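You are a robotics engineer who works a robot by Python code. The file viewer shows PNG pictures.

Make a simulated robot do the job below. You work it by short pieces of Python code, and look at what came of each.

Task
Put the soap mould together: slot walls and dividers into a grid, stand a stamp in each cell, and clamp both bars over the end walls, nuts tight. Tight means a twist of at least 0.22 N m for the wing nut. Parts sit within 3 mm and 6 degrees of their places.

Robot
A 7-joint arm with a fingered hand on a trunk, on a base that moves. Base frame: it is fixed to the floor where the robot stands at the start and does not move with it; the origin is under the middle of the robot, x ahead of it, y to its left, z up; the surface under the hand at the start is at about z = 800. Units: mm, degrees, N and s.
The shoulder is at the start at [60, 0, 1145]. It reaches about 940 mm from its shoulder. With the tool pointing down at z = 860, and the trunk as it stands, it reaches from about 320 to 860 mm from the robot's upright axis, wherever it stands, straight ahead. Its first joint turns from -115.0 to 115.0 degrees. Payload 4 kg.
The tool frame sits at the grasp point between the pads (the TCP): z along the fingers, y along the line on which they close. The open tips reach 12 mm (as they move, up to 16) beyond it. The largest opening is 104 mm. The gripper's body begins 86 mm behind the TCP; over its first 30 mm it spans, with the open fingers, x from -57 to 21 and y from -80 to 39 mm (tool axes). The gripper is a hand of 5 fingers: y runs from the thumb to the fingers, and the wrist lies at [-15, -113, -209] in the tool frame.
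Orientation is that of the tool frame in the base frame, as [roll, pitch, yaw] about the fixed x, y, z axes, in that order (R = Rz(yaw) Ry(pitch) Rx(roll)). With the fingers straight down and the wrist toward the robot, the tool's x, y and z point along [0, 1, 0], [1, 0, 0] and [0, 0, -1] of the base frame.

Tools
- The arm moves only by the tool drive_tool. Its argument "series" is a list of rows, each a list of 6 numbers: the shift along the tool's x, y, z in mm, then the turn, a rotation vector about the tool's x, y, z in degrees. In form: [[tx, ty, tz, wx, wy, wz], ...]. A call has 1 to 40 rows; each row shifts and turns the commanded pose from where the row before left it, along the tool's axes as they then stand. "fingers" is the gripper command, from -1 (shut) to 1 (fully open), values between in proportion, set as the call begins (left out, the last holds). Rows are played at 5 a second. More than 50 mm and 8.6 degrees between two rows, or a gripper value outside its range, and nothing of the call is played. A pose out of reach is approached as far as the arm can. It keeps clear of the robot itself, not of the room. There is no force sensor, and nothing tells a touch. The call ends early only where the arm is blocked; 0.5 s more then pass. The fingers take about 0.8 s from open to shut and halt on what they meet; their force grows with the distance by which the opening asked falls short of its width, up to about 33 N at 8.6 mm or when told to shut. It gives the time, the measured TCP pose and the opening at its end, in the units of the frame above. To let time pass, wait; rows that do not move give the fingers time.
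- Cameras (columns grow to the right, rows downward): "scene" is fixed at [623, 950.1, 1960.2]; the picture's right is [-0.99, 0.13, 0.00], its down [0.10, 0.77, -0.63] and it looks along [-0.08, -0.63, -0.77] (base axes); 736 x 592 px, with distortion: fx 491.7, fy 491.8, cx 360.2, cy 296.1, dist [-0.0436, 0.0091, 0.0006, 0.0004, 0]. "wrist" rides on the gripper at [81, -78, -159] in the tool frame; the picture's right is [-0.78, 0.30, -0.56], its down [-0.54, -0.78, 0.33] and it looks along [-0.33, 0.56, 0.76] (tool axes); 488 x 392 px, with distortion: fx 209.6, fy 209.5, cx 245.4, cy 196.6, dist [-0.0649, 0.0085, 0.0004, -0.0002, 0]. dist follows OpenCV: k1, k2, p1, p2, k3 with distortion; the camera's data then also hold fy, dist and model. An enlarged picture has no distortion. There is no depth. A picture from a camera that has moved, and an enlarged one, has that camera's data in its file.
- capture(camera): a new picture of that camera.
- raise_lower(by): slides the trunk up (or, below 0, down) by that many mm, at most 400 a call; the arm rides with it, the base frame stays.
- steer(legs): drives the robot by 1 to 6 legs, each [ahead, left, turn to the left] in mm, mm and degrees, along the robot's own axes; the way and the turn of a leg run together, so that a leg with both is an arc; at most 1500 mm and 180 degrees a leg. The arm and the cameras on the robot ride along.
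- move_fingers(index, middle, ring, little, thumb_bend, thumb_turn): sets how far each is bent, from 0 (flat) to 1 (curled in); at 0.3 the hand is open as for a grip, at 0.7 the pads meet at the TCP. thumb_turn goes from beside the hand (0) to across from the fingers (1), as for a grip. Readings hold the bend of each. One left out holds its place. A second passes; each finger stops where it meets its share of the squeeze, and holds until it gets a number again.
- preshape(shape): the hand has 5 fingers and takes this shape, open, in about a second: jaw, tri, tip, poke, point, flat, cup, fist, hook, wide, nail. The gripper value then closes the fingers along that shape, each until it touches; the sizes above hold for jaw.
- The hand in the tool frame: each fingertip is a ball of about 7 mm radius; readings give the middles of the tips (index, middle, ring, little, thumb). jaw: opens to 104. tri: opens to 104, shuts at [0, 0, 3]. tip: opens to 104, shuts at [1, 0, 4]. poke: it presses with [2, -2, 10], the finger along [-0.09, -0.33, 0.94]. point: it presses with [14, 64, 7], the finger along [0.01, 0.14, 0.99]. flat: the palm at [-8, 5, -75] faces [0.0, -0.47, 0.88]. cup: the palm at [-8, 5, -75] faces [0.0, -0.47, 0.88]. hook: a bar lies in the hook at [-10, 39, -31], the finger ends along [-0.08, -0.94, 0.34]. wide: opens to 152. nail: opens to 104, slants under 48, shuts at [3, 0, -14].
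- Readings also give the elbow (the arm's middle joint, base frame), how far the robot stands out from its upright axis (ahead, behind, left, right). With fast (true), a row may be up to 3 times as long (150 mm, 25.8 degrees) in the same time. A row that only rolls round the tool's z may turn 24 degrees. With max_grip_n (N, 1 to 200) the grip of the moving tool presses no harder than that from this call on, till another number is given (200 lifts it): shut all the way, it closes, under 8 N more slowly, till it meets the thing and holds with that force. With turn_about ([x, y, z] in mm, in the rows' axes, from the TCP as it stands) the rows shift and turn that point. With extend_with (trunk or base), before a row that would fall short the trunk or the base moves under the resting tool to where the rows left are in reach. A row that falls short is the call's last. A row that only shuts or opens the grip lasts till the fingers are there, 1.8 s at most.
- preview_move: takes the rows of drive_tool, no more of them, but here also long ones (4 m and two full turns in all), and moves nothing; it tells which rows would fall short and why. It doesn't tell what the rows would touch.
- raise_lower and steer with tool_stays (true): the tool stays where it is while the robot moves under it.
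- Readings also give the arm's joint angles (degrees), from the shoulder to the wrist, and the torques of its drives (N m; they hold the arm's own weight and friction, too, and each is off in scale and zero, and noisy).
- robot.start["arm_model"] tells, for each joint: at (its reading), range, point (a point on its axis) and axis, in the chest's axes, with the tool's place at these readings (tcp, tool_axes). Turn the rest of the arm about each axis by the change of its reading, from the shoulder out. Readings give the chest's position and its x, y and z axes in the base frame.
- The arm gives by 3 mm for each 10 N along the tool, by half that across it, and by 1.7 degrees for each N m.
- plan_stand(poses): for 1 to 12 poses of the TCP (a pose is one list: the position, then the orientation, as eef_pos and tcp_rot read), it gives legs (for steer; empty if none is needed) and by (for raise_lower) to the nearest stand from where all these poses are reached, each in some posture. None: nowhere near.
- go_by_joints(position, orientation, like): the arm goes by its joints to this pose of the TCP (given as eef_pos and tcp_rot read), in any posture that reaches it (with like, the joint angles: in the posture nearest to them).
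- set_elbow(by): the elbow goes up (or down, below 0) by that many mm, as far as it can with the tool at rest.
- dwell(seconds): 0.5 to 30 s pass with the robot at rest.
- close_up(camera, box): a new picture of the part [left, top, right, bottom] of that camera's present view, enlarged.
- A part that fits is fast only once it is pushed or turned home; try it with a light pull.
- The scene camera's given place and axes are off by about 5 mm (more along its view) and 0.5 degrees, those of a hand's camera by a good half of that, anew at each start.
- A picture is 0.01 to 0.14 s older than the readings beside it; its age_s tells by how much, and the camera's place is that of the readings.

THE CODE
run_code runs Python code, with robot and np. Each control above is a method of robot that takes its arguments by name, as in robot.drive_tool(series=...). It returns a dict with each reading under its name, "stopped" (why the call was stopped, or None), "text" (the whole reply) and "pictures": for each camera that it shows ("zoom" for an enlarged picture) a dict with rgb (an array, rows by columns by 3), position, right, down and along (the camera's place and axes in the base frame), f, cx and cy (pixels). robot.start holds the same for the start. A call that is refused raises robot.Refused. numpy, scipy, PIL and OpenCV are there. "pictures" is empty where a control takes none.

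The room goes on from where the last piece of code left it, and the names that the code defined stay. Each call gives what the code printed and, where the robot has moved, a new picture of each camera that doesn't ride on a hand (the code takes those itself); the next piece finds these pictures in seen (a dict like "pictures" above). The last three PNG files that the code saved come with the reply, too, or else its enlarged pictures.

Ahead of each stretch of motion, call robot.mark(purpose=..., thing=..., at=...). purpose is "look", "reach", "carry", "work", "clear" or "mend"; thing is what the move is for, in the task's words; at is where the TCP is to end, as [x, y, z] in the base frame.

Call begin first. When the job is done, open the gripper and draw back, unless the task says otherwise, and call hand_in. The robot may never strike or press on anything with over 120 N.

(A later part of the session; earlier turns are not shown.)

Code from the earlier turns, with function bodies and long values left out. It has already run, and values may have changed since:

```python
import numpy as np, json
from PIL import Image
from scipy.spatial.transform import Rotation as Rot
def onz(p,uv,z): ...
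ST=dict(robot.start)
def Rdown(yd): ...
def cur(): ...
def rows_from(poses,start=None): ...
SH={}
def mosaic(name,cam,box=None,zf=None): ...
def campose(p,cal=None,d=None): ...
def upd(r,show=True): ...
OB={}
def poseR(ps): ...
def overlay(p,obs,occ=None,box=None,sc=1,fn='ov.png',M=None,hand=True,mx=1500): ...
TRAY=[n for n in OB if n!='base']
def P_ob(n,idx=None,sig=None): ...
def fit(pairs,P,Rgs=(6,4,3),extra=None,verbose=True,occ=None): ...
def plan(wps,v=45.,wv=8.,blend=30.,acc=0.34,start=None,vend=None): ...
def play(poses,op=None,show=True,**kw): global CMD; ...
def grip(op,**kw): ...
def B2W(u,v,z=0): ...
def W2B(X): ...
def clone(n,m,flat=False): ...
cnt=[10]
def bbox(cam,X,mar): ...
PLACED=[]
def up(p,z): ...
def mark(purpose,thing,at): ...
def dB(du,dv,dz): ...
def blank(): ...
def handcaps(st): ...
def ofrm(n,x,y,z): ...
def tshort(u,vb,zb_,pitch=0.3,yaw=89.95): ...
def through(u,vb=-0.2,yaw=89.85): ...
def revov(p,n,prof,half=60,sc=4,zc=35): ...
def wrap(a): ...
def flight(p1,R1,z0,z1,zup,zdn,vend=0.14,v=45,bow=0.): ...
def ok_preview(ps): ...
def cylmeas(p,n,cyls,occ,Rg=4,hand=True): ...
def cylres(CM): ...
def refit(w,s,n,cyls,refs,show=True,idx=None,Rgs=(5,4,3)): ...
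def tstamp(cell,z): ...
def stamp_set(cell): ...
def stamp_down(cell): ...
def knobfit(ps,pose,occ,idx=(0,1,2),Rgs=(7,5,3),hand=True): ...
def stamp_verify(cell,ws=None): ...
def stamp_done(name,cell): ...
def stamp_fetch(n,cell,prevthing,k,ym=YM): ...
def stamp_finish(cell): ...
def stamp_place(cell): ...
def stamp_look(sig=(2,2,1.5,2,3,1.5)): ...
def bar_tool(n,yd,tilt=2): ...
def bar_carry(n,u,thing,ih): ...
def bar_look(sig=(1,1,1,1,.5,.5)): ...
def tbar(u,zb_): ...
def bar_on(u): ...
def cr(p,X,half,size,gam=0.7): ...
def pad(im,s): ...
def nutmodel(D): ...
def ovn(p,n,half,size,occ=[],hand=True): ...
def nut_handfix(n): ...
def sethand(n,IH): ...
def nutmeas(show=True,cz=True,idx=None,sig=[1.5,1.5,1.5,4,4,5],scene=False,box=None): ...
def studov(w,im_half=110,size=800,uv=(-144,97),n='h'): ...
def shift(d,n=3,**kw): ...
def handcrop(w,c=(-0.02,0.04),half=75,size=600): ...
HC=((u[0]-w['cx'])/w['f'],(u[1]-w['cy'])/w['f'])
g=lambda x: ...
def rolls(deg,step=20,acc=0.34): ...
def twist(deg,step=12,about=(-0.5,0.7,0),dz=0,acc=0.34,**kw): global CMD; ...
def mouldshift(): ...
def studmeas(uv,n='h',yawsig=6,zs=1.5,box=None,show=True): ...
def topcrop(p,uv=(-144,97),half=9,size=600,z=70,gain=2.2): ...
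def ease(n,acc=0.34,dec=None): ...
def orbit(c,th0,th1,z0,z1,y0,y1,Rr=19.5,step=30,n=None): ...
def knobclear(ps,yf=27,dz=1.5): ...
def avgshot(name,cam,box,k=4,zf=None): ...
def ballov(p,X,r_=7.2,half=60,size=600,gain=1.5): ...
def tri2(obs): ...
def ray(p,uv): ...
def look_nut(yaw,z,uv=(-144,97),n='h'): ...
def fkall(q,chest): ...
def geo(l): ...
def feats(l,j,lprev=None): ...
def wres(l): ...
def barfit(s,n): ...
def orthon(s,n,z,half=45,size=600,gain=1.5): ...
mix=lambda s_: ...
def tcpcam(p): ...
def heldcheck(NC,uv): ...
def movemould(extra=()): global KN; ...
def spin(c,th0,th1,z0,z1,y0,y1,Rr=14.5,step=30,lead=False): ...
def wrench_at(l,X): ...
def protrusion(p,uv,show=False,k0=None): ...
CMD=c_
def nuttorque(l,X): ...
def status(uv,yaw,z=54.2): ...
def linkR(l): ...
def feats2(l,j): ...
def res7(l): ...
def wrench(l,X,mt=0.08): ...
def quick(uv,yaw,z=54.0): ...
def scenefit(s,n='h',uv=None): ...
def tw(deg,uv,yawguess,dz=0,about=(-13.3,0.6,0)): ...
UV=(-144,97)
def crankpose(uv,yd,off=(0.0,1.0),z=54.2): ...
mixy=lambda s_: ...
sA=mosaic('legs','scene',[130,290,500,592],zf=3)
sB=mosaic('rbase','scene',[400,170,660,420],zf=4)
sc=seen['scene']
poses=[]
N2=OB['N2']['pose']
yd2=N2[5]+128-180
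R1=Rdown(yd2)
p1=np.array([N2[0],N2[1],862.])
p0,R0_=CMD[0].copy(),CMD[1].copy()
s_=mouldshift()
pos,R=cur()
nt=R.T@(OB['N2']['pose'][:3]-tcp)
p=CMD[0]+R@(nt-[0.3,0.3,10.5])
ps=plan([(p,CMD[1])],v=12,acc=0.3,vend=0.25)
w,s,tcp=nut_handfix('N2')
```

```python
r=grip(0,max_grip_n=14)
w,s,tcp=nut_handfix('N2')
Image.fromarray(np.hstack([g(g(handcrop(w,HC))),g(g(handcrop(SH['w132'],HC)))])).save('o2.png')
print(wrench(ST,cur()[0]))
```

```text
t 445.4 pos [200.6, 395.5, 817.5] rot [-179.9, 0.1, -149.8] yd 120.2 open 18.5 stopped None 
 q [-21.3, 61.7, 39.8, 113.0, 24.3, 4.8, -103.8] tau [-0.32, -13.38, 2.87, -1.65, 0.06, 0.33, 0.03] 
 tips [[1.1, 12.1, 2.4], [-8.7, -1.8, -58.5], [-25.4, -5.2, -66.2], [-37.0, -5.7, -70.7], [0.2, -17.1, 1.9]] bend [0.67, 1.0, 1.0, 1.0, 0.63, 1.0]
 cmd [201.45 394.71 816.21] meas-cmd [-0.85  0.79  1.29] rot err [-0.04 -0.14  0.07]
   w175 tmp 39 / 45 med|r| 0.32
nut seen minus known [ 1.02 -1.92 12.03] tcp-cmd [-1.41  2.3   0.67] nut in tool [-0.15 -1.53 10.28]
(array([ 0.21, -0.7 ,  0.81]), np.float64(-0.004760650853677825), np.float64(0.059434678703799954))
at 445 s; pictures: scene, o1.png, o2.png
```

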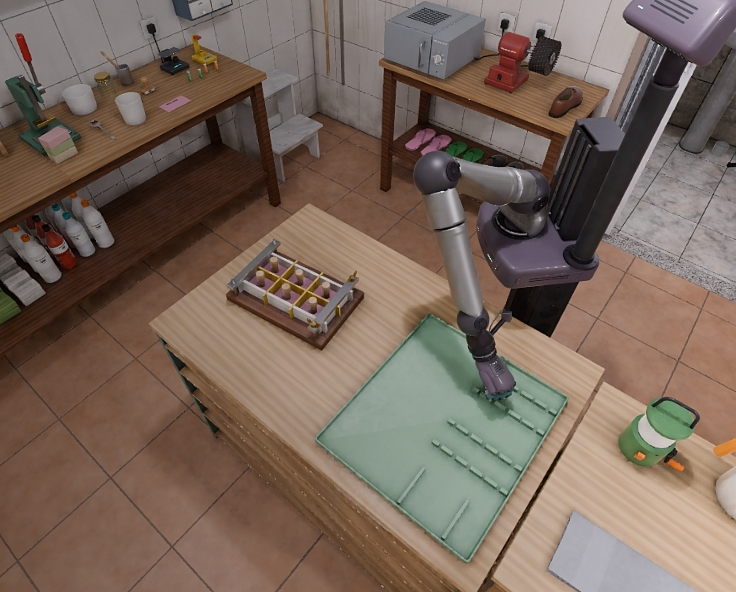

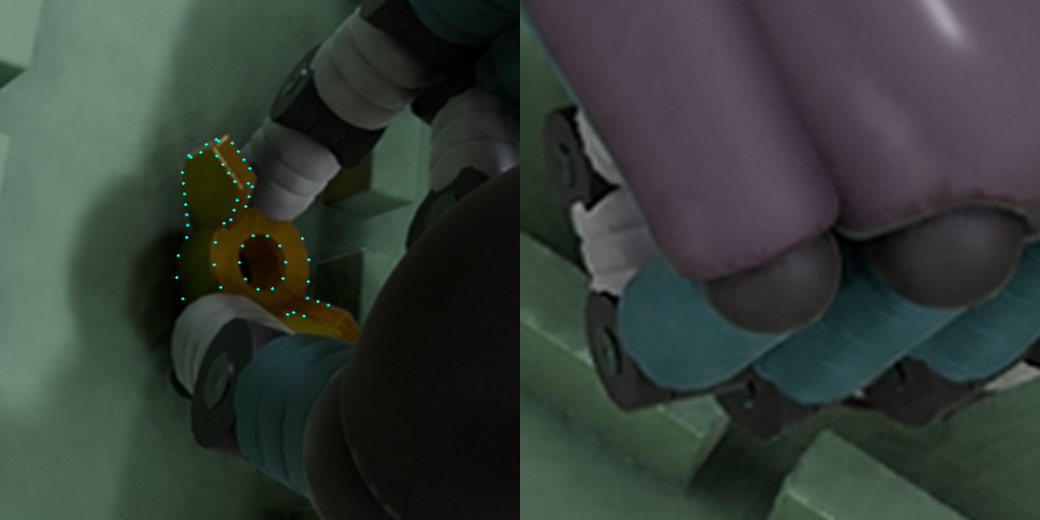

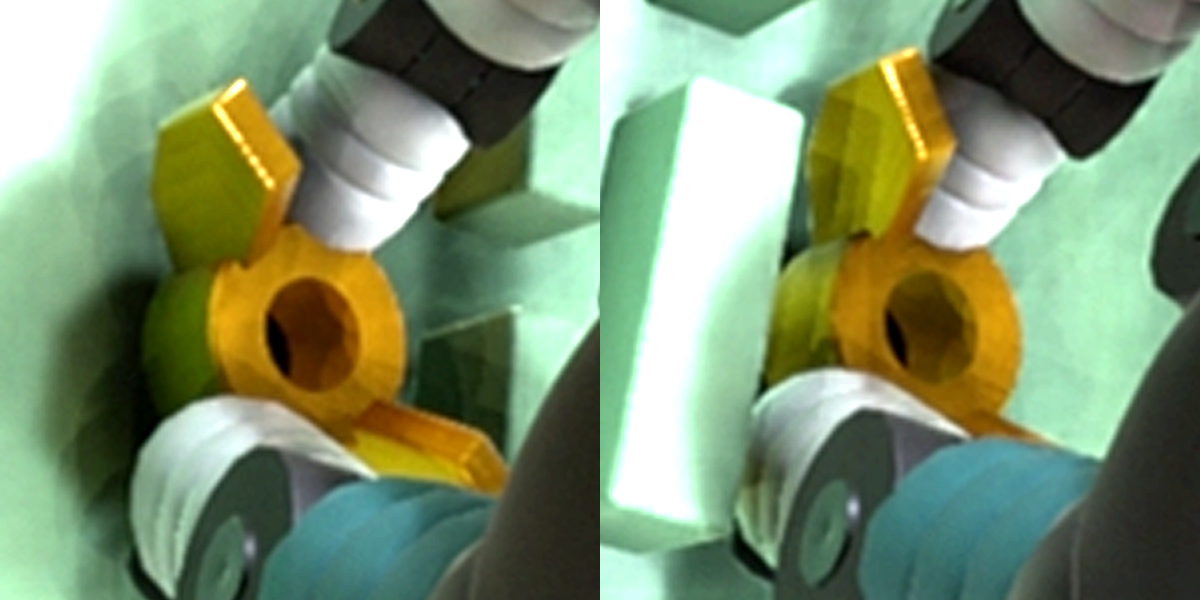

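```python
r=play([(CMD[0],CMD[1])],max_grip_n=18)
w,s,tcp=nut_handfix('N2')
Image.fromarray(np.hstack([g(g(handcrop(w,HC))),g(g(handcrop(SH['w175'],HC)))])).save('o2.png')
```

```text
t 445.8 pos [200.7, 395.4, 817.7] rot [-179.9, 0.1, -149.8] yd 120.2 open 16.2 stopped None 
 q [-21.4, 61.6, 39.8, 113.0, 24.4, 4.8, -103.8] tau [-0.23, -12.72, 2.89, -1.45, 0.06, 0.22, 0.01] 
 tips [[1.1, 12.1, 2.4], [-8.3, -2.9, -59.8], [-25.4, -5.2, -66.2], [-37.0, -5.7, -70.7], [0.4, -15.4, 2.6]] bend [0.66, 1.0, 1.0, 1.0, 0.63, 1.0]
 cmd [201.45 394.71 816.21] meas-cmd [-0.75  0.69  1.49] rot err [-0.04 -0.14  0.07]
   w176 tmp 35 / 41 med|r| 0.34
nut seen minus known [ 0.73 -1.83 11.75] tcp-cmd [-1.09  2.19  0.77] nut in tool [ 0.07 -1.27 10.38]
at 446 s; pictures: scene, o1.png, o2.png
```

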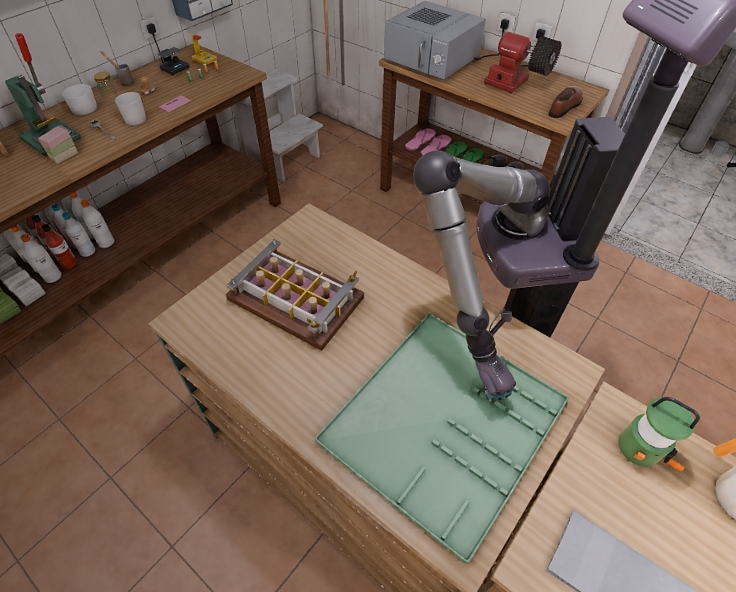

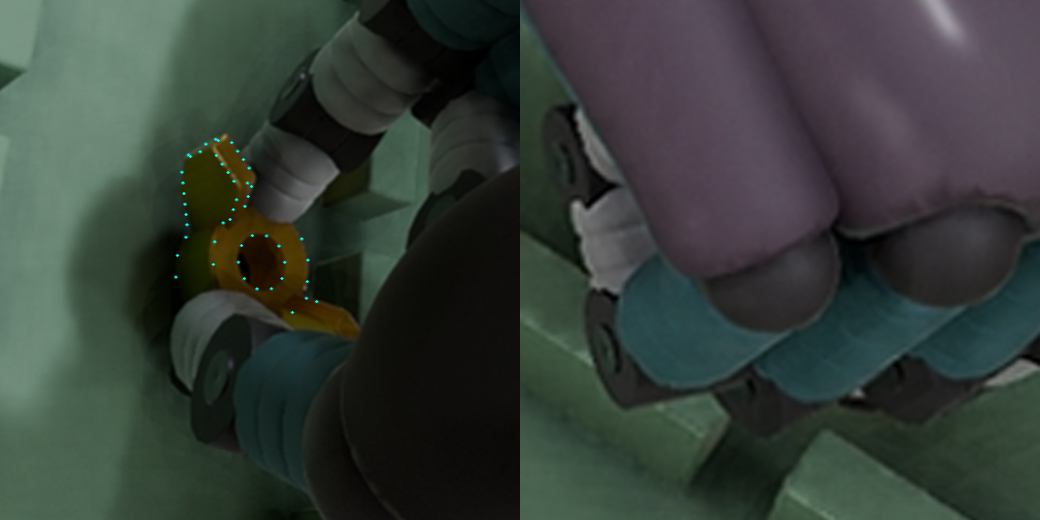

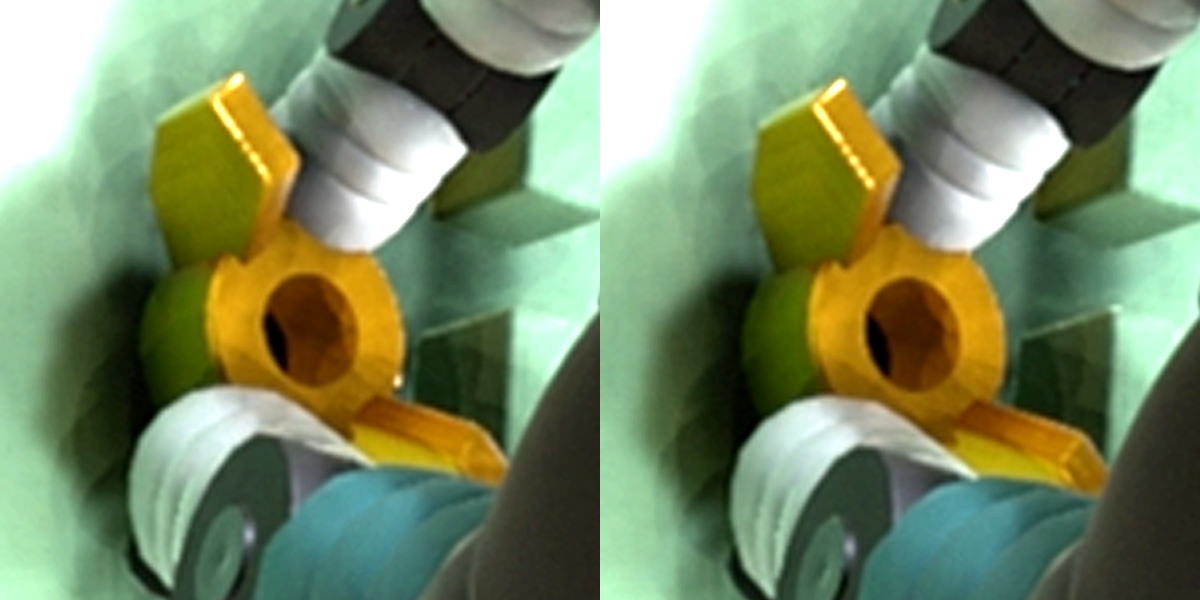

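```python
clone('tmp','h'); OB['h']['flat']=False
pos,R=cur(); IH=(R.T@(OB['N2']['pose'][:3]-tcp), R.T@poseR(OB['tmp']['pose']))
Rc,Cc=campose(w); NC=Rc@(OB['tmp']['pose'][:3]-Cc); print(IH[0],NC)
TRAY.remove('N2'); UV=(144,97); S3=B2W(*UV,70); print(S3)
mark('carry','third wing nut',S3)
p0,R0_=CMD[0].copy(),CMD[1].copy()
ps=plan([(up(p0,850),R0_),(p0+[45,-25,85],Rdown(116))],v=30,blend=30,acc=0.3,vend=0.5); print(len(ps))
r=play(ps)
b0=np.array(ST['robot x, y, heading']); pos0,Rm0=cur()
r=upd(robot.steer(legs=[[148,-175,0]])); print(r['text'][:300])
b1=np.array(ST['robot x, y, heading']); print(b0,b1)
dR=Rot.from_euler('z',b1[2]-b0[2],degrees=True).as_matrix()
CMD=[np.r_[b1[:2],0]+dR@(CMD[0]-np.r_[b0[:2],0]),dR@CMD[1]]
pos,R=cur(); print('meas-cmd',pos-CMD[0],np.degrees(Rot.from_matrix(R@CMD[1].T).as_rotvec()))
s=mouldshift()
w=mosaic('wd','wrist',[150,140,300,290]); Image.fromarray(g(handcrop(w,HC))).save('o1.png')
```

```text
[ 0.07 -1.27 10.38] [ -9.59  42.81 198.38]
[871.84 -14.43 900.17]
6
t 447.7 pos [247.2, 369.4, 902.5] rot [-180.0, 0.0, -153.7] yd 116.3 open 16.2 stopped None 
 q [-14.4, 45.2, 40.1, 116.0, 29.0, 17.0, -101.1] tau [0.16, -12.2, 2.48, -3.3, 0.18, 0.31, 0.02] 
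 tips [[1.1, 12.1, 2.4], [-8.3, -2.9, -59.8], [-25.4, -5.2, -66.2], [-37.0, -5.7, -70.7], [0.4, -15.4, 2.6]] bend [0.66, 1.0, 1.0, 1.0, 0.63, 1.0]
 cmd [246.45 369.71 901.21] meas-cmd [ 0.75 -0.31  1.29] rot err [-0.  -0.   0.3]
t 449.9 pos [396.7, 190.0, 902.4] rot [179.9, 0.0, -154.0] yd 116.0 open 14.8 stopped None 
 q [-14.4, 45.2, 40.1, 116.0, 29.0, 17.0, -101.1] tau [-0.67, -11.56, 2.43, -3.52, 0.19, 0.16, 0.05] 
 tips [[1.1, 12.1, 2.4], [-8.3, -2.9, -59.8], [-25.4, -5.2, -66.2], [-37.0, -5.7, -70.7], [0.9, -15.5, 2.7]] bend [0.66, 1.0, 1.0, 1.0, 0.64, 1.0]
t: 449.9
eef_pos: [396.7, 190.0, 902.4]
tcp_rot: [179.9, 0.0, -154.0]
opening: 14.8
shape: tip
bend: [0.66, 1.0, 1.0, 1.0, 0.64, 1.0]
fingertips: [[1.1, 12.1, 2.4], [-8.3, -2.9, -59.8], [-25.4, -5.2, -66.2], [-37.0, -5.7, -70.7], [0.9, -15.5, 2.7]]
joint angles: [-14.4, 45.2, 40.1, 116.0, 29.0, 17.0
[-0.  -1.4  0.2] [ 148.4 -179.1   -0.4]
meas-cmd [-2.02  0.59  1.19] [0.09 0.04 0.6 ]
mould shift [-0.01  0.01 -0.  ] 580 0.20473858670953948
at 450 s; pictures: scene, o1.png
```

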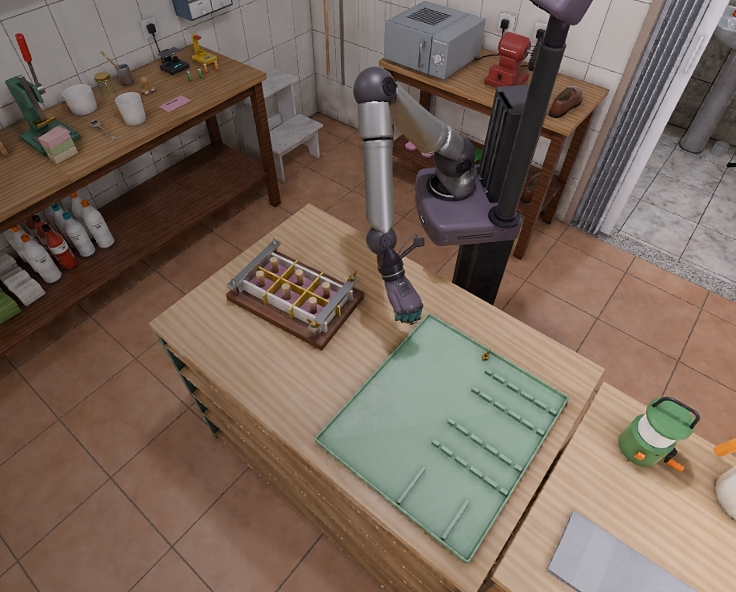

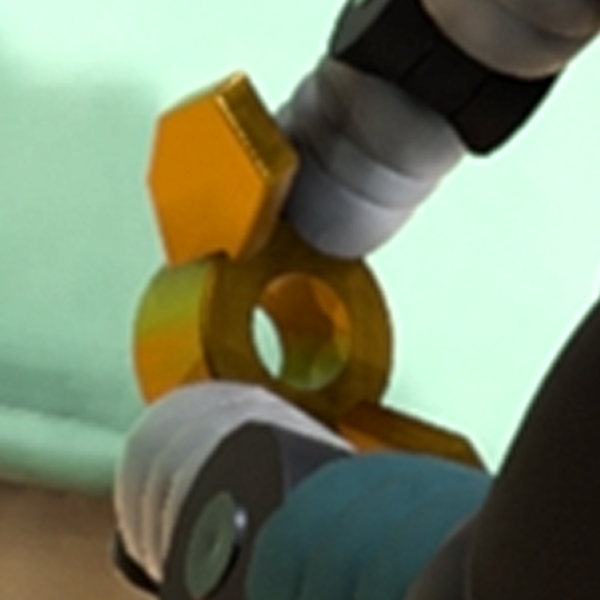

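```python
CMD=[np.array([396.6,190.1,901.2]),Rdown(115.7)]
R1=Rdown(85); p1=S3+[0,0,7]-R1@IH[0]-[0,0,1.2]
p0,R0_=CMD[0].copy(),CMD[1].copy(); d=(p1-p0)*[1,1,0]; d/=np.linalg.norm(d); mix=lambda s_:Rdown(115.7+(85-115.7)*s_)
ps=plan([(up(p0+d*110,950),mix(.25)),(up(p1-d*30,955),mix(.94)),(up(p1,938),R1),(p1,R1)],v=45,blend=45,acc=0.25,vend=0.14); print(len(ps)); ok_preview(ps)
print(robot.preview_move(series=rows_from(ps)+[[0,0,18,0,0,0]]+[[0,0,0,0,0,10]]*16)['text'][:300])
r=play(ps)
sethand('h',IH)
w=nutmeas(show=False,sig=[1.5,1.5,1.0,5,5,5]); print('tcpcam-cmd',tcpcam(w)-CMD[0],'nut in tool',cur()[1].T@(OB['h']['pose'][:3]-tcpcam(w)))
s=mosaic('s%d'%cnt[0],'scene',bbox('scene',np.array([S3+[40,40,-50],S3+[-40,-40,40]]),5))
Image.fromarray(np.hstack([g(studov(w,75,size=700,uv=UV)),g(ovn(s,'h',70,700,hand=False))])).save('o1.png')
```

```text
17
every row is in reach
fingertips at the last pose, as now bent (base frame): [[877.0, -22.0, 897.0], [864.0, -10.0, 959.0], [847.0, -12.0, 966.0], [835.0, -14.0, 971.0], [870.0, 4.0, 897.0]]
t 453.8 pos [873.4, -10.1, 917.1] rot [-180.0, 0.0, 175.4] yd 85.4 open 14.9 stopped None 
 q [0.7, 75.5, 19.4, 33.5, 19.4, 67.4, -89.1] tau [-0.16, -20.47, 1.38, -8.04, 0.54, -0.07, 0.01] 
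 tips [[1.3, 12.1, 4.0], [-8.8, -2.8, -59.5], [-25.4, -5.2, -66.2], [-37.0, -5.7, -70.7], [0.5, -15.6, 1.7]] bend [0.66, 1.0, 1.0, 1.0, 0.64, 1.0]
 cmd [872.03 -13.17 916.35] meas-cmd [1.37 3.07 0.75] rot err [-0.   0.   0.4]
   w178 h 38 / 44 med|r| 0.49
cam d [ 1.11 -1.37  0.85  0.05  0.09 -0.04] nut in base [142.99 101.52  73.38] angles [  1.49  -1.55 150.67]
tcpcam-cmd [0.95 3.2  0.69] nut in tool [-0.96 -0.24 13.49]
at 454 s; pictures: scene, o1.png
```

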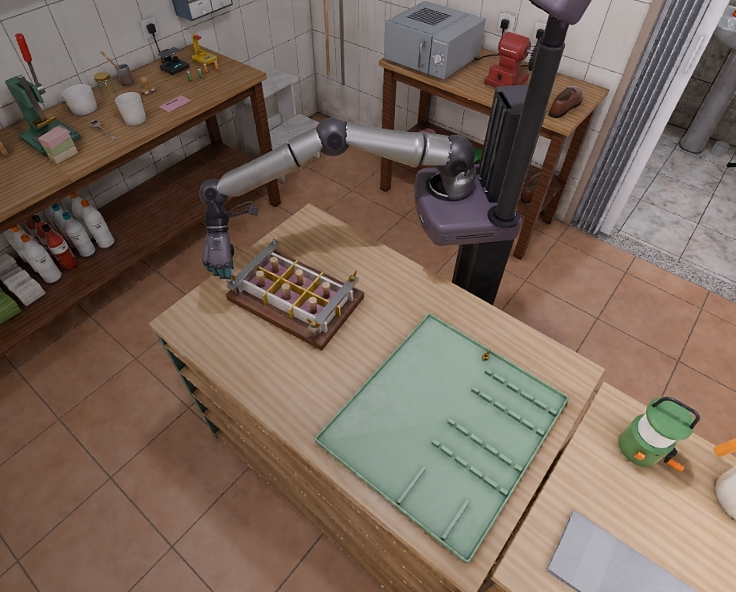

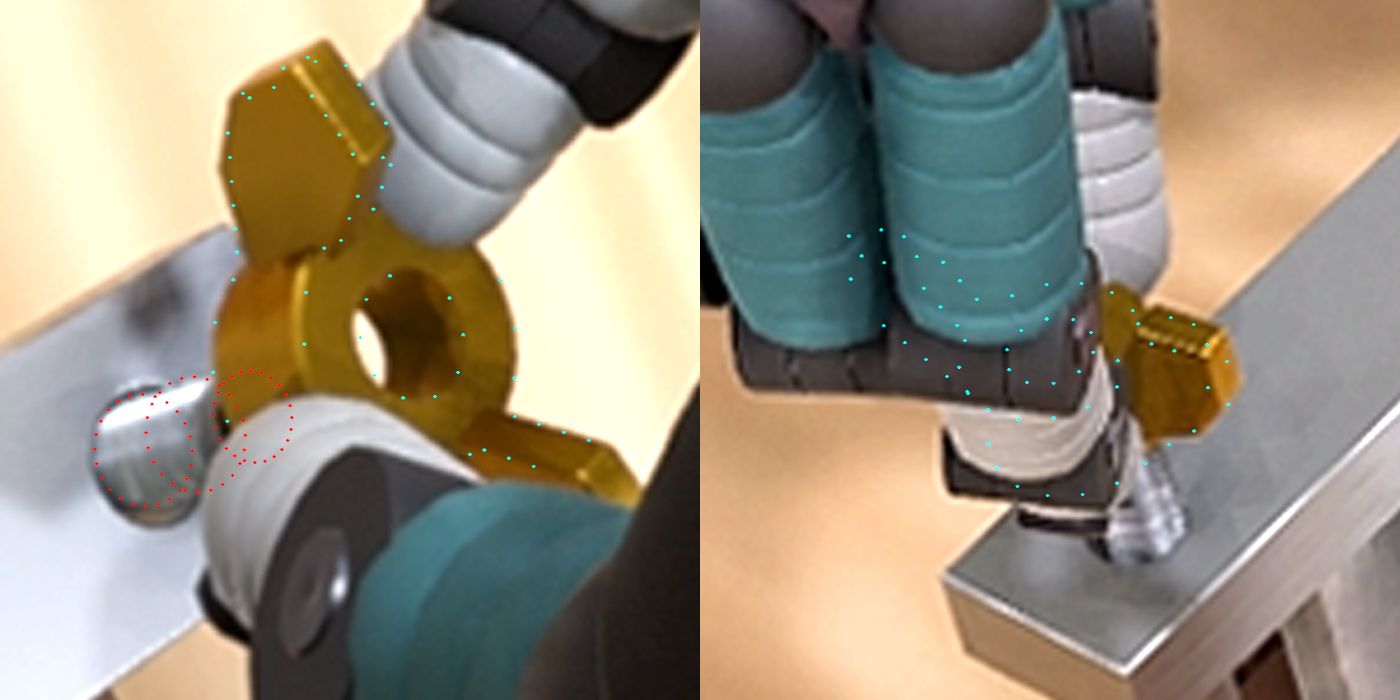

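```python
pos,R=cur(); CMD=[CMD[0]+[0.8,2.6,0],Rdown(85.35)]
o=OB['h']['pose']; o[:3]=tcpcam(w)+R@np.array([0.4,-1.5,10.7])
M,sd=fit({w['name']:['h'],s['name']:['h']},P_ob('h',None,[1,1,0.3,3,3,5]),Rgs=(4,3),verbose=True,occ={w['name']:[],s['name']:[]})
print(W2B(o[:3]),o[3:],'in tool',R.T@(o[:3]-tcpcam(w)))
Rc,Cc=campose(w); NC=Rc@(o[:3]-Cc)
d=B2W(*UV,72.5)-o[:3]; print(d)
r=shift(d*[.85,.85,1],3)
w=heldcheck(NC,UV)
```

```text
w178 h 42 / 45 med|r| 0.72
   s178 h 10 / 14 med|r| 0.99
[142.42  99.76  76.23] [  1.08  -2.04 151.52] in tool [ 0.51 -1.37 10.64]
[-0.51 -3.13 -3.73]
t 455.1 pos [872.8, -13.6, 912.7] rot [-180.0, 0.1, 175.4] yd 85.4 open 14.9 stopped None 
 q [1.1, 75.6, 19.5, 34.0, 19.4, 67.1, -89.6] tau [0.12, -20.47, 1.27, -8.06, 0.55, 0.12, 0.01] 
 tips [[1.3, 12.1, 4.0], [-8.8, -2.8, -59.5], [-25.4, -5.2, -66.2], [-37.0, -5.7, -70.7], [0.5, -15.6, 1.7]] bend [0.66, 1.0, 1.0, 1.0, 0.64, 1.0]
 cmd [872.39 -13.23 912.62] meas-cmd [ 0.41 -0.37  0.08] rot err [-0.01 -0.1   0.05]
nut if unmoved in hand [144.11  96.96  73.21] tcpcam-cmd [0.25 0.03 1.47] wrist res [-0.02  0.15 -0.01]
at 455 s; pictures: scene, o1.png
```

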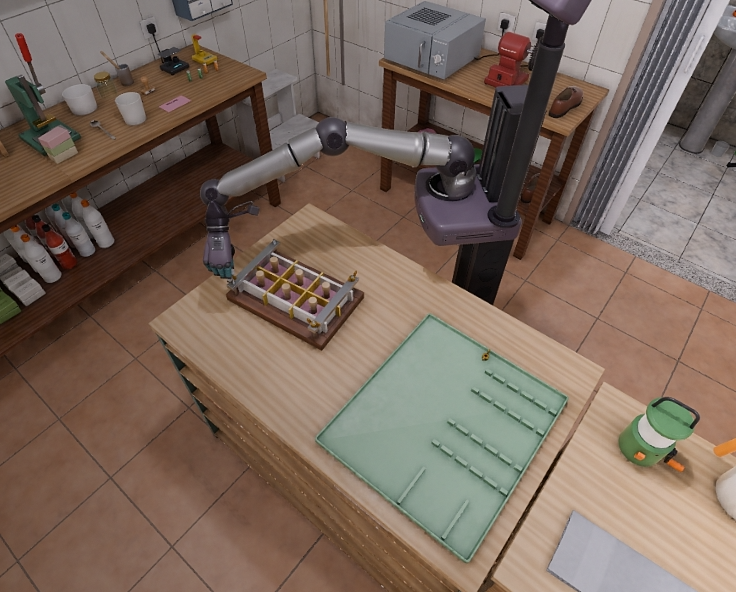

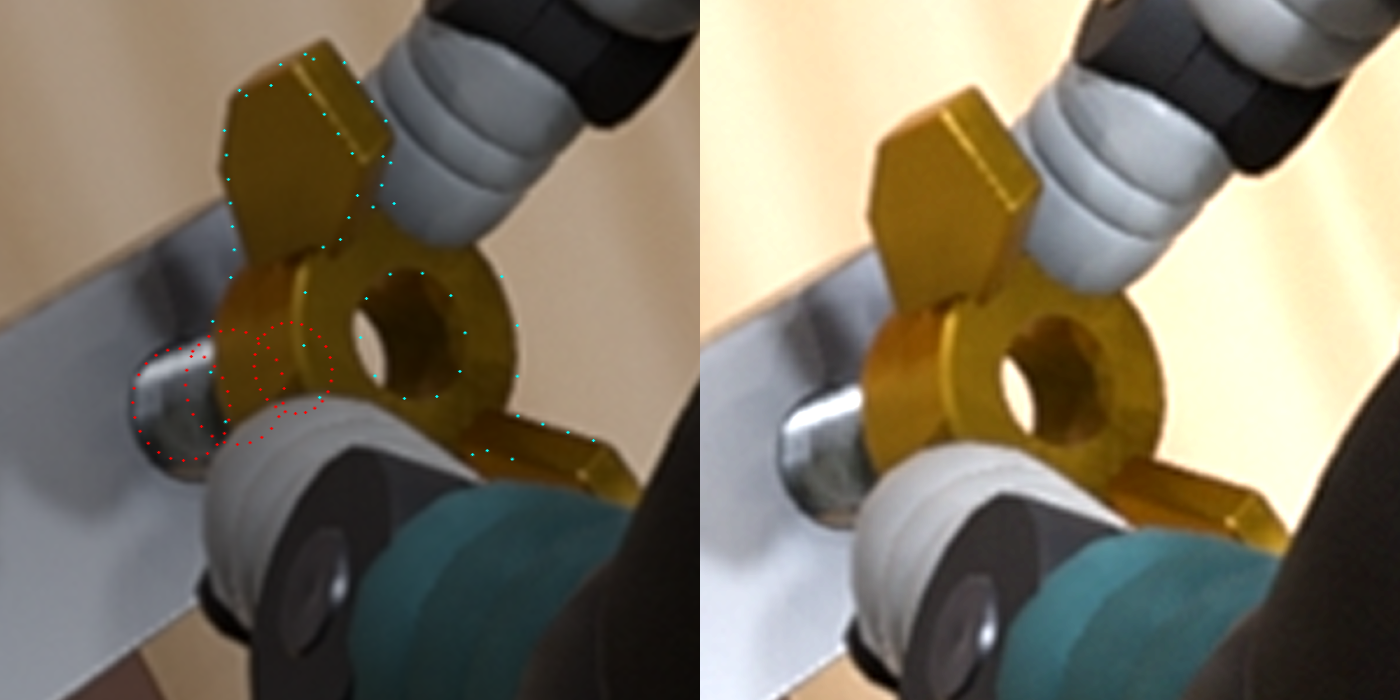

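```python
r=shift(dB(-0.1,0.0,-16.0),7)
w=heldcheck(NC,UV); print(wrench(ST,B2W(*UV,66)))
Image.fromarray(topcrop(w,UV)).save('o2.png')
```

```text
t 457.2 pos [874.7, -14.0, 900.7] rot [179.9, 0.1, 175.3] yd 85.3 open 13.7 stopped None 
 q [0.8, 77.5, 19.5, 32.5, 19.3, 66.7, -90.1] tau [-1.46, -18.92, 1.22, -6.26, 0.54, -0.8, -0.07] 
 tips [[7.2, 10.0, 3.8], [-8.8, -2.8, -59.5], [-25.4, -5.2, -66.2], [-37.0, -5.7, -70.7], [2.3, -15.3, 3.2]] bend [0.68, 1.0, 1.0, 1.0, 0.64, 1.0]
 cmd [872.31 -13.17 896.62] meas-cmd [ 2.39 -0.83  4.08] rot err [ 0.09 -0.11 -0.05]
nut if unmoved in hand [145.79  97.94  59.34] tcpcam-cmd [ 2.14 -0.39  3.54] wrist res [-0.02 -0.78 -0.09]
(array([ 2.64,  2.29, -4.35]), np.float64(0.025525332497006274), np.float64(0.06462459963522112))
tan 0.6838972005230116
at 457 s; pictures: scene, o1.png, o2.png
```

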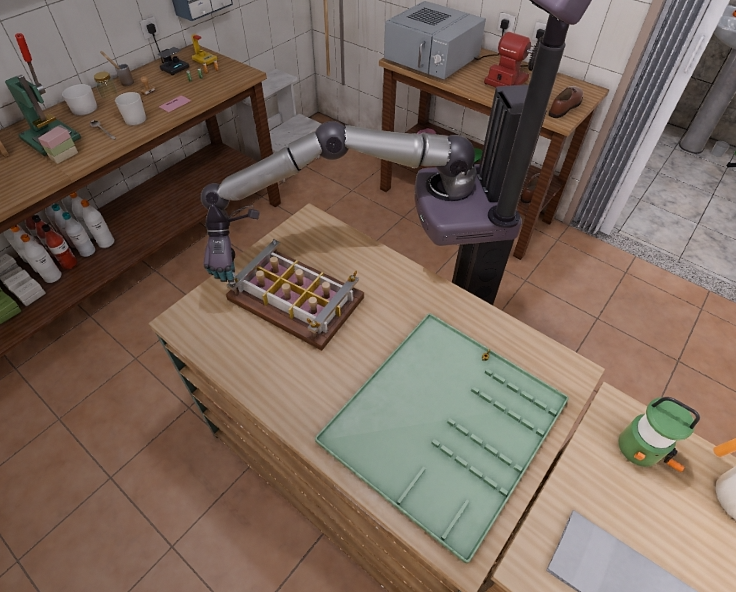

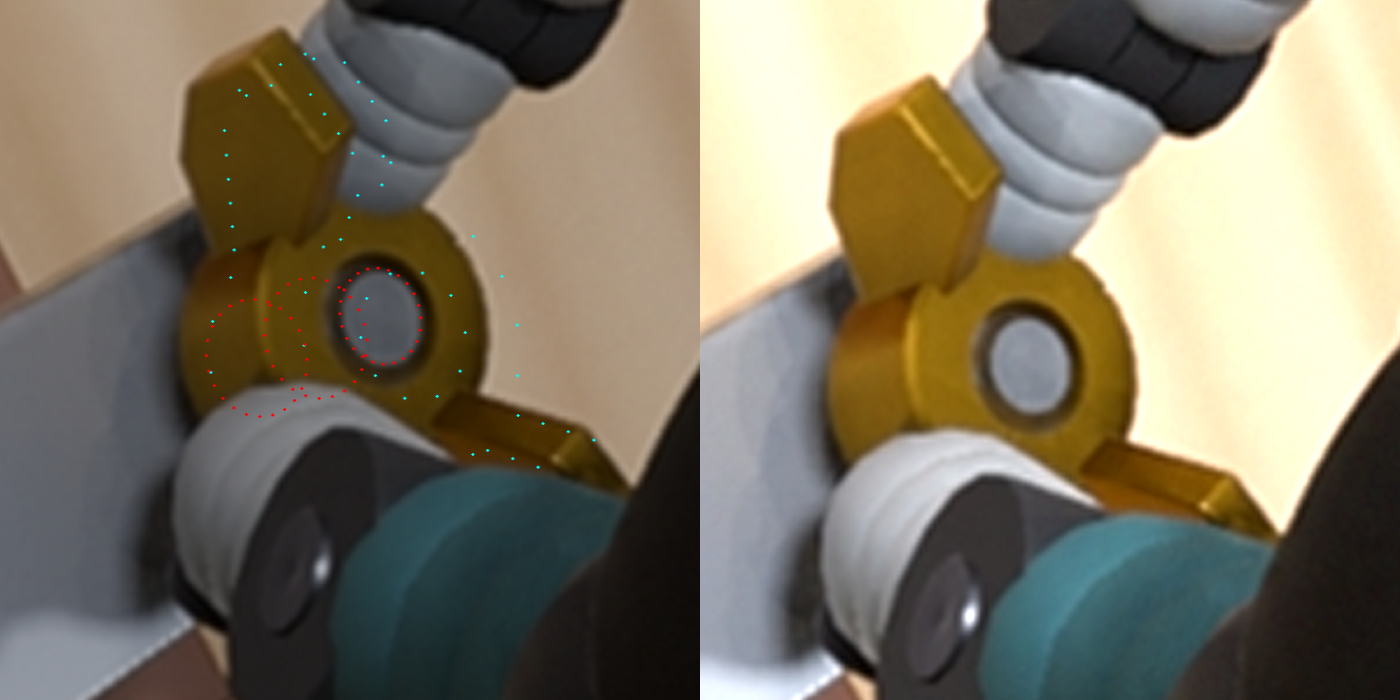

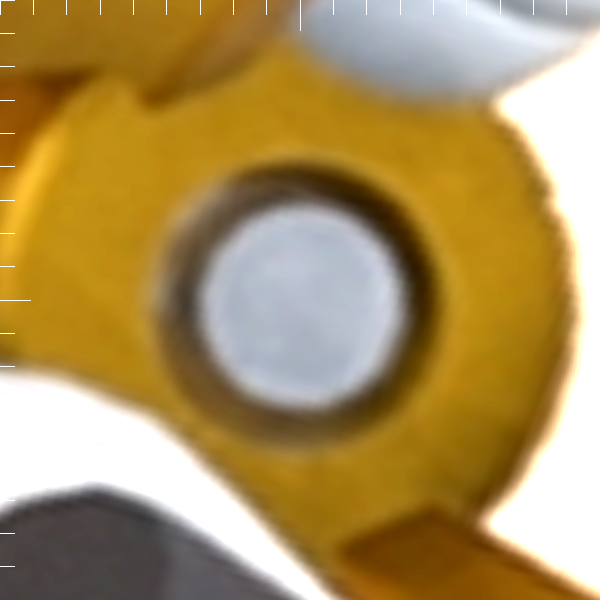

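```python
mark('work','third wing nut',CMD[0])
r=twist(35,10,about=(0.6,-1.3,0),acc=0.5,max_grip_n=12); print(wrench(ST,B2W(*UV,66)))
w,s,im=look_nut(125,58.8,UV); Image.fromarray(g(im)).save('o1.png'); _=mouldshift()
```

```text
t 459.2 pos [871.2, -13.4, 899.5] rot [180.0, -0.3, 140.4] yd 50.4 open 14.2 stopped None 
 q [0.4, 64.2, 14.2, 60.0, 25.8, 33.2, -66.4] tau [0.51, -18.49, 0.45, -9.11, 0.12, -1.69, -0.05] 
 tips [[2.2, 9.2, 2.5], [-8.8, -2.8, -59.5], [-25.4, -5.2, -66.2], [-37.0, -5.7, -70.7], [3.4, -14.2, 2.2]] bend [0.7, 1.0, 1.0, 1.0, 0.64, 1.0]
 cmd [872.9  -13.8  896.62] meas-cmd [-1.7   0.4   2.88] rot err [0.19 0.23 0.05]
(array([ 5.83,  0.28, -3.62]), np.float64(0.07861920053477257), np.float64(0.06648446012335))
cam d [-0.31 -1.57 -1.25  0.16  0.04 -0.02] refs 724 | nut [144.09  96.91  58.82] yaw 98.3 rel hand -42.1 23 1.04 tcpcam-cmd [-1.73  1.71  2.27]
tan 0.6996580084758062
mould shift [-0.02  0.03  0.02] 580 0.2452366985955637
at 459 s; pictures: scene, o1.png
```

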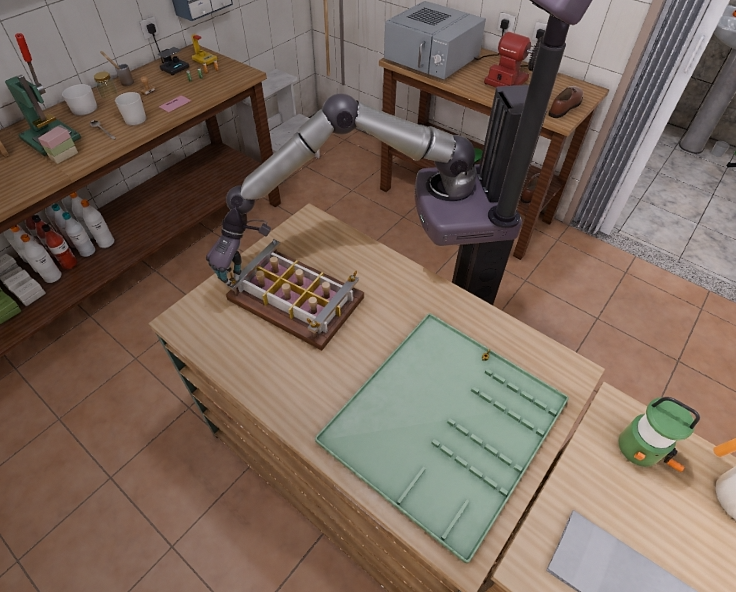

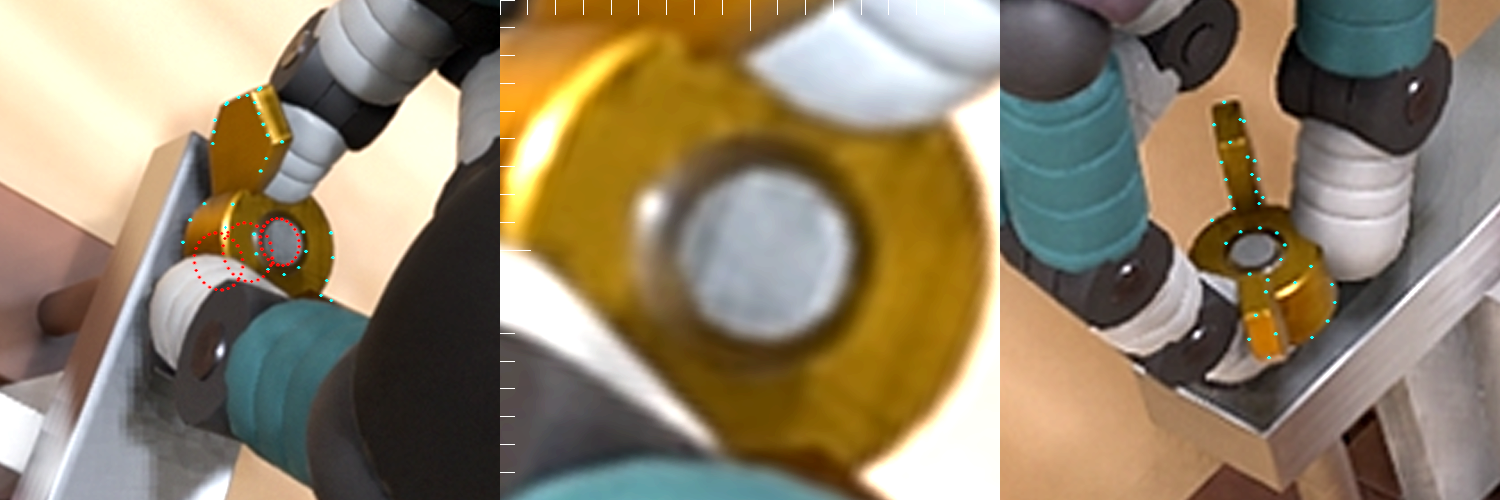

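```python
yd=50.35; R0=Rdown(yd); C3=S3[:2]-[0.3,0.3]-1.2*R0[:2,1]
ps=spin(C3,230.35,-750,844.6+58.9,844.6+55.9,yd,yd,Rr=14.5,lead=True); print(len(ps),knobclear(ps)); ok_preview(ps)
r=play(ps,op=41)
def afterspin(uv,yaw,z):
    _=mouldshift(); movemould(); S=B2W(*uv,70)
    w,s,im=look_nut(yaw,z,uv); 
    try: scenefit(s,uv=uv)
    except Exception as e: print('no scene fit')
    pos,R=cur(); th=tcpcam(w)+R@np.array(ST['fingertips'][4]); F,T,sT=wrench(ST,th)
    print('thumb z_b %.1f R %.1f ang %.0f'%(W2B(th)[2],np.linalg.norm((th-S)[:2]),np.degrees(np.arctan2(*(th-S)[1::-1]))),'force',F.round(1))
    Image.fromarray(g(im)).save('o1.png'); return w,s
w,s=afterspin(UV,-78,55.9)
```

```text
35 36.65626148143415
t 466.8 pos [902.0, 0.6, 901.9] rot [-179.9, -0.1, 140.3] yd 50.3 open 37.6 stopped None 
 q [-2.9, 68.7, 11.4, 49.1, 24.8, 38.3, -62.3] tau [1.18, -19.01, 0.45, -7.06, 0.04, -0.03, -0.05] 
 tips [[-0.7, 28.3, 4.3], [-8.7, -4.3, -47.2], [-24.8, -6.7, -55.2], [-36.7, -7.2, -62.3], [-5.5, -26.9, 2.3]] bend [0.53, 0.93, 0.95, 0.96, 0.56, 1.0]
 cmd [901.79  -1.58 900.5 ] meas-cmd [0.21 2.18 1.4 ] rot err [-0.01  0.14 -0.05]
mould shift [-0.    0.01 -0.  ] 581 0.24000078196012103
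cam d [ 1.13 -1.34 -0.65  0.08  0.24  0.04] refs 498 | nut [144.08  96.58  56.74] yaw -84.9 rel hand -45.2 66 0.57 tcpcam-cmd [0.93 1.66 2.25]
tan 0.49382658673185736
scene: nut [144.    96.95  55.84] yaw -85.0 rel hand -45.4 46
thumb z_b 70.3 R 20.4 ang -28 force [-2.  -1.6 -1. ]
at 467 s; pictures: scene, o1.png
```

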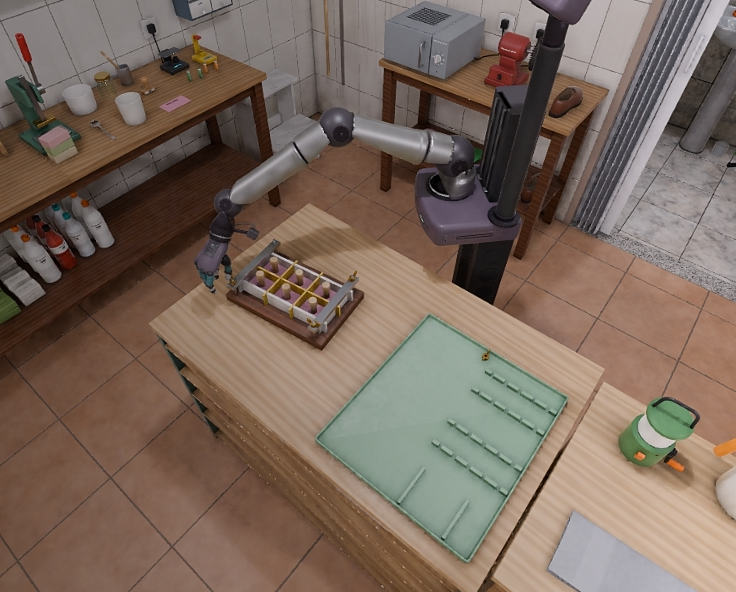

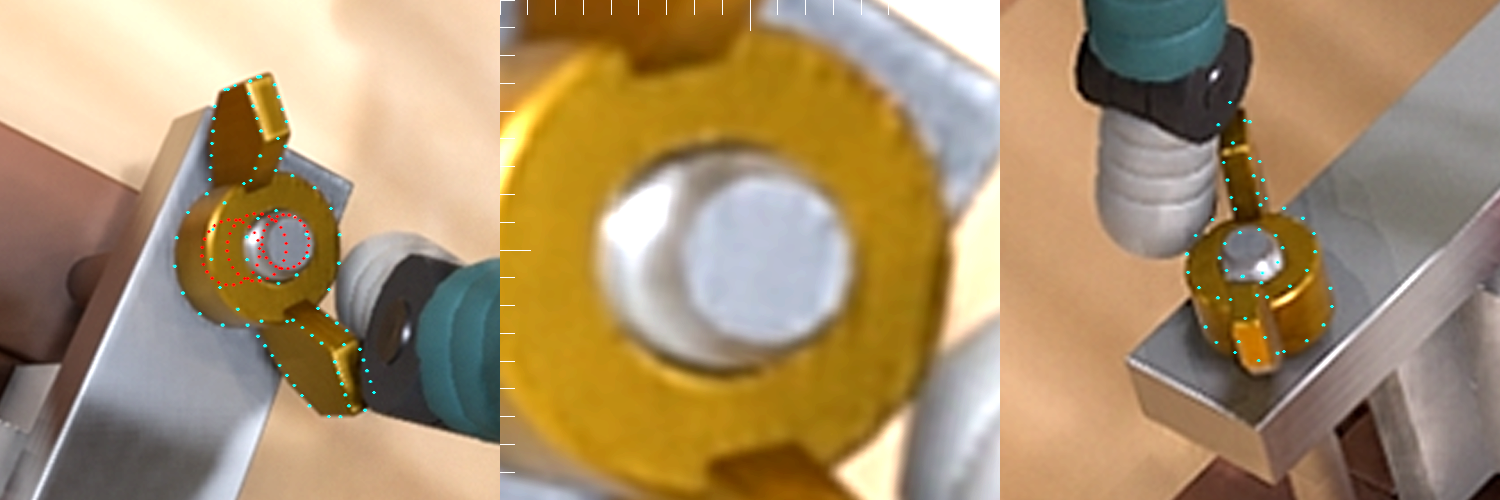

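```python
ps=spin(C3,-30,-519,900.2,898.6,yd,yd,Rr=14.5); print(len(ps))
r=play(ps)
w,s=afterspin(UV,1,54.3)
```

```text
19
t 471.9 pos [876.1, -0.8, 900.0] rot [-180.0, 0.0, 140.4] yd 50.4 open 43.1 stopped None 
 q [-1.8, 64.6, 12.6, 58.4, 26.7, 33.5, -65.4] tau [-1.56, -20.1, 1.96, -7.73, 0.59, -0.11, 0.15] 
 tips [[-0.7, 28.3, 4.3], [-8.7, -4.3, -47.2], [-24.8, -6.7, -55.2], [-36.7, -7.2, -62.3], [0.7, -32.3, 3.3]] bend [0.53, 0.93, 0.95, 0.96, 0.53, 1.0]
 cmd [875.69   0.48 898.6 ] meas-cmd [ 0.41 -1.28  1.4 ] rot err [-0.    0.    0.05]
mould shift [ 0.01 -0.01 -0.  ] 580 0.2160663044136404
cam d [ 0.15 -0.62 -0.31  0.07  0.06  0.03] refs 619 | nut [144.2   96.91  54.16] yaw -2.9 rel hand 36.7 48 0.62 tcpcam-cmd [ 0.27 -0.08  1.44]
tan 0.6721001295295858
scene: nut [144.03  96.94  54.15] yaw -2.9 rel hand 36.8 49
thumb z_b 66.6 R 19.5 ang -151 force [-1.3  1.4  1.3]
at 472 s; pictures: scene, o1.png
```

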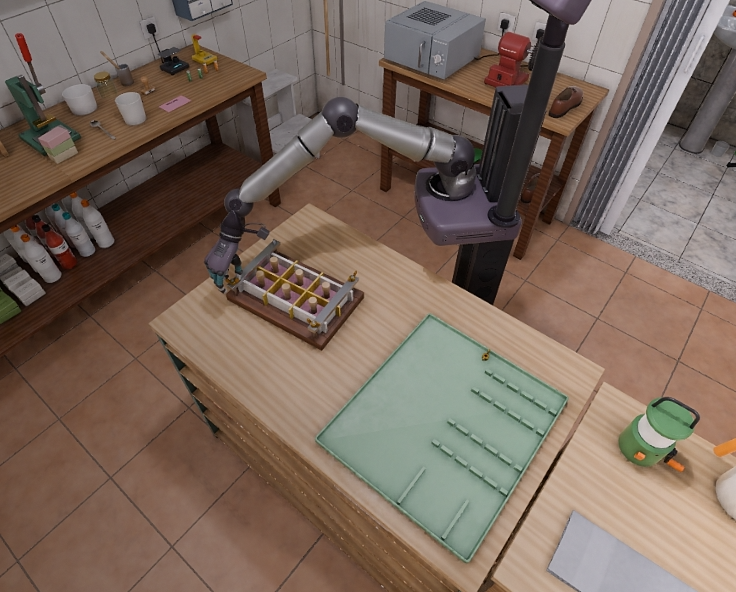

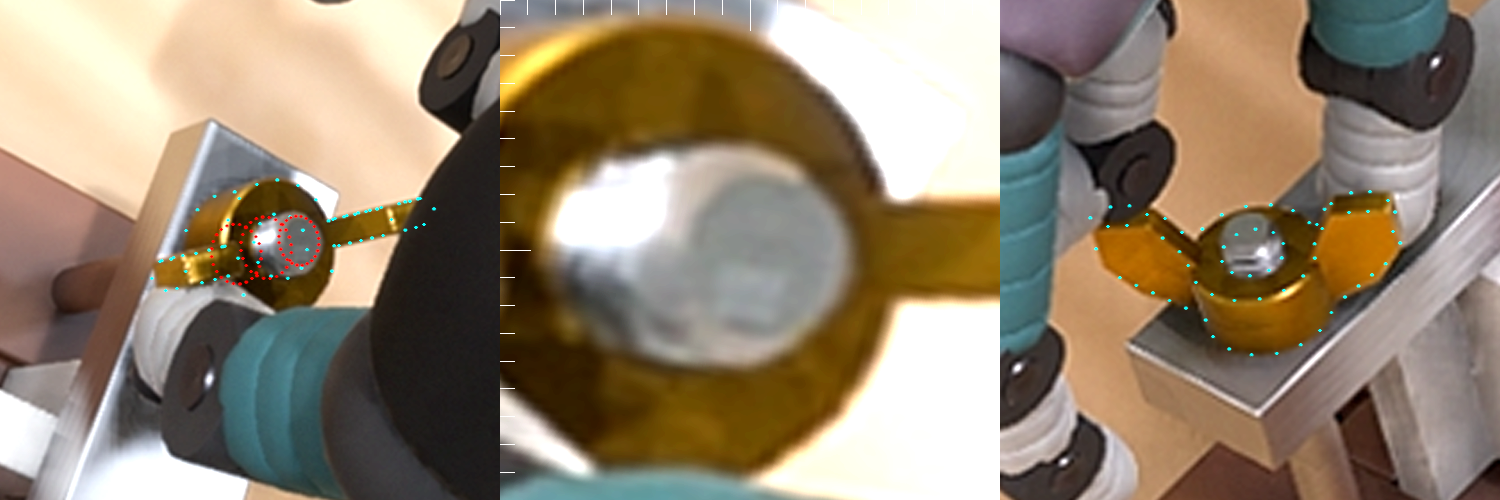

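```python
clone('h','mN3'); PLACED.append('mN3')
N1=OB['N1']['pose']; yd1=N1[5]+270; print(yd1)
R1=Rdown(yd1); p1=np.array([N1[0],N1[1],848.])
p0,R0_=CMD[0].copy(),CMD[1].copy(); d=(p1-p0)*[1,1,0]; d/=np.linalg.norm(d); mix=lambda s_:Rdown(yd+(yd1-yd)*s_)
back=np.array([np.cos(np.radians(262)),np.sin(np.radians(262)),0])
wps=[(p0+back*7+[0,0,6],R0_),(up(p0+back*9,930),R0_),(up(p0+d*60,955),mix(.08)),(up(p0+d*420,945),mix(.6)),(up(p1-d*40,890),mix(.95)),(p1,R1)]
ps=plan(wps,v=45,blend=45,acc=0.25,vend=0.22); print(len(ps)); ok_preview(ps)
mark('reach','fourth wing nut',up(p1,818))
r=play(ps,op=29)
w,s,tcp=nut_handfix('N1')
```

```text
135.94623681648636
22
t 477.4 pos [190.1, 282.3, 848.3] rot [-179.6, 0.1, -134.2] yd 135.8 open 30.9 stopped None 
 q [-48.4, 56.5, 38.6, 108.8, 20.7, 6.5, -88.5] tau [-0.51, -13.22, 2.69, -3.31, 0.02, 0.08, 0.06] 
 tips [[-0.8, 21.2, 3.5], [-7.2, -4.4, -46.6], [-24.8, -6.7, -55.2], [-35.5, -9.2, -62.6], [-0.2, -22.6, 3.0]] bend [0.59, 0.93, 0.95, 0.96, 0.58, 1.0]
 cmd [189.97 281.6  848.  ] meas-cmd [0.13 0.7  0.3 ] rot err [-0.21 -0.36 -0.15]
   w187 tmp 55 / 57 med|r| 0.37
nut seen minus known [-1.08 -0.04 -0.05] tcp-cmd [1.49 0.63 0.23] nut in tool [ 1.56  0.91 41.62]
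at 477 s; pictures: scene, o1.png
```

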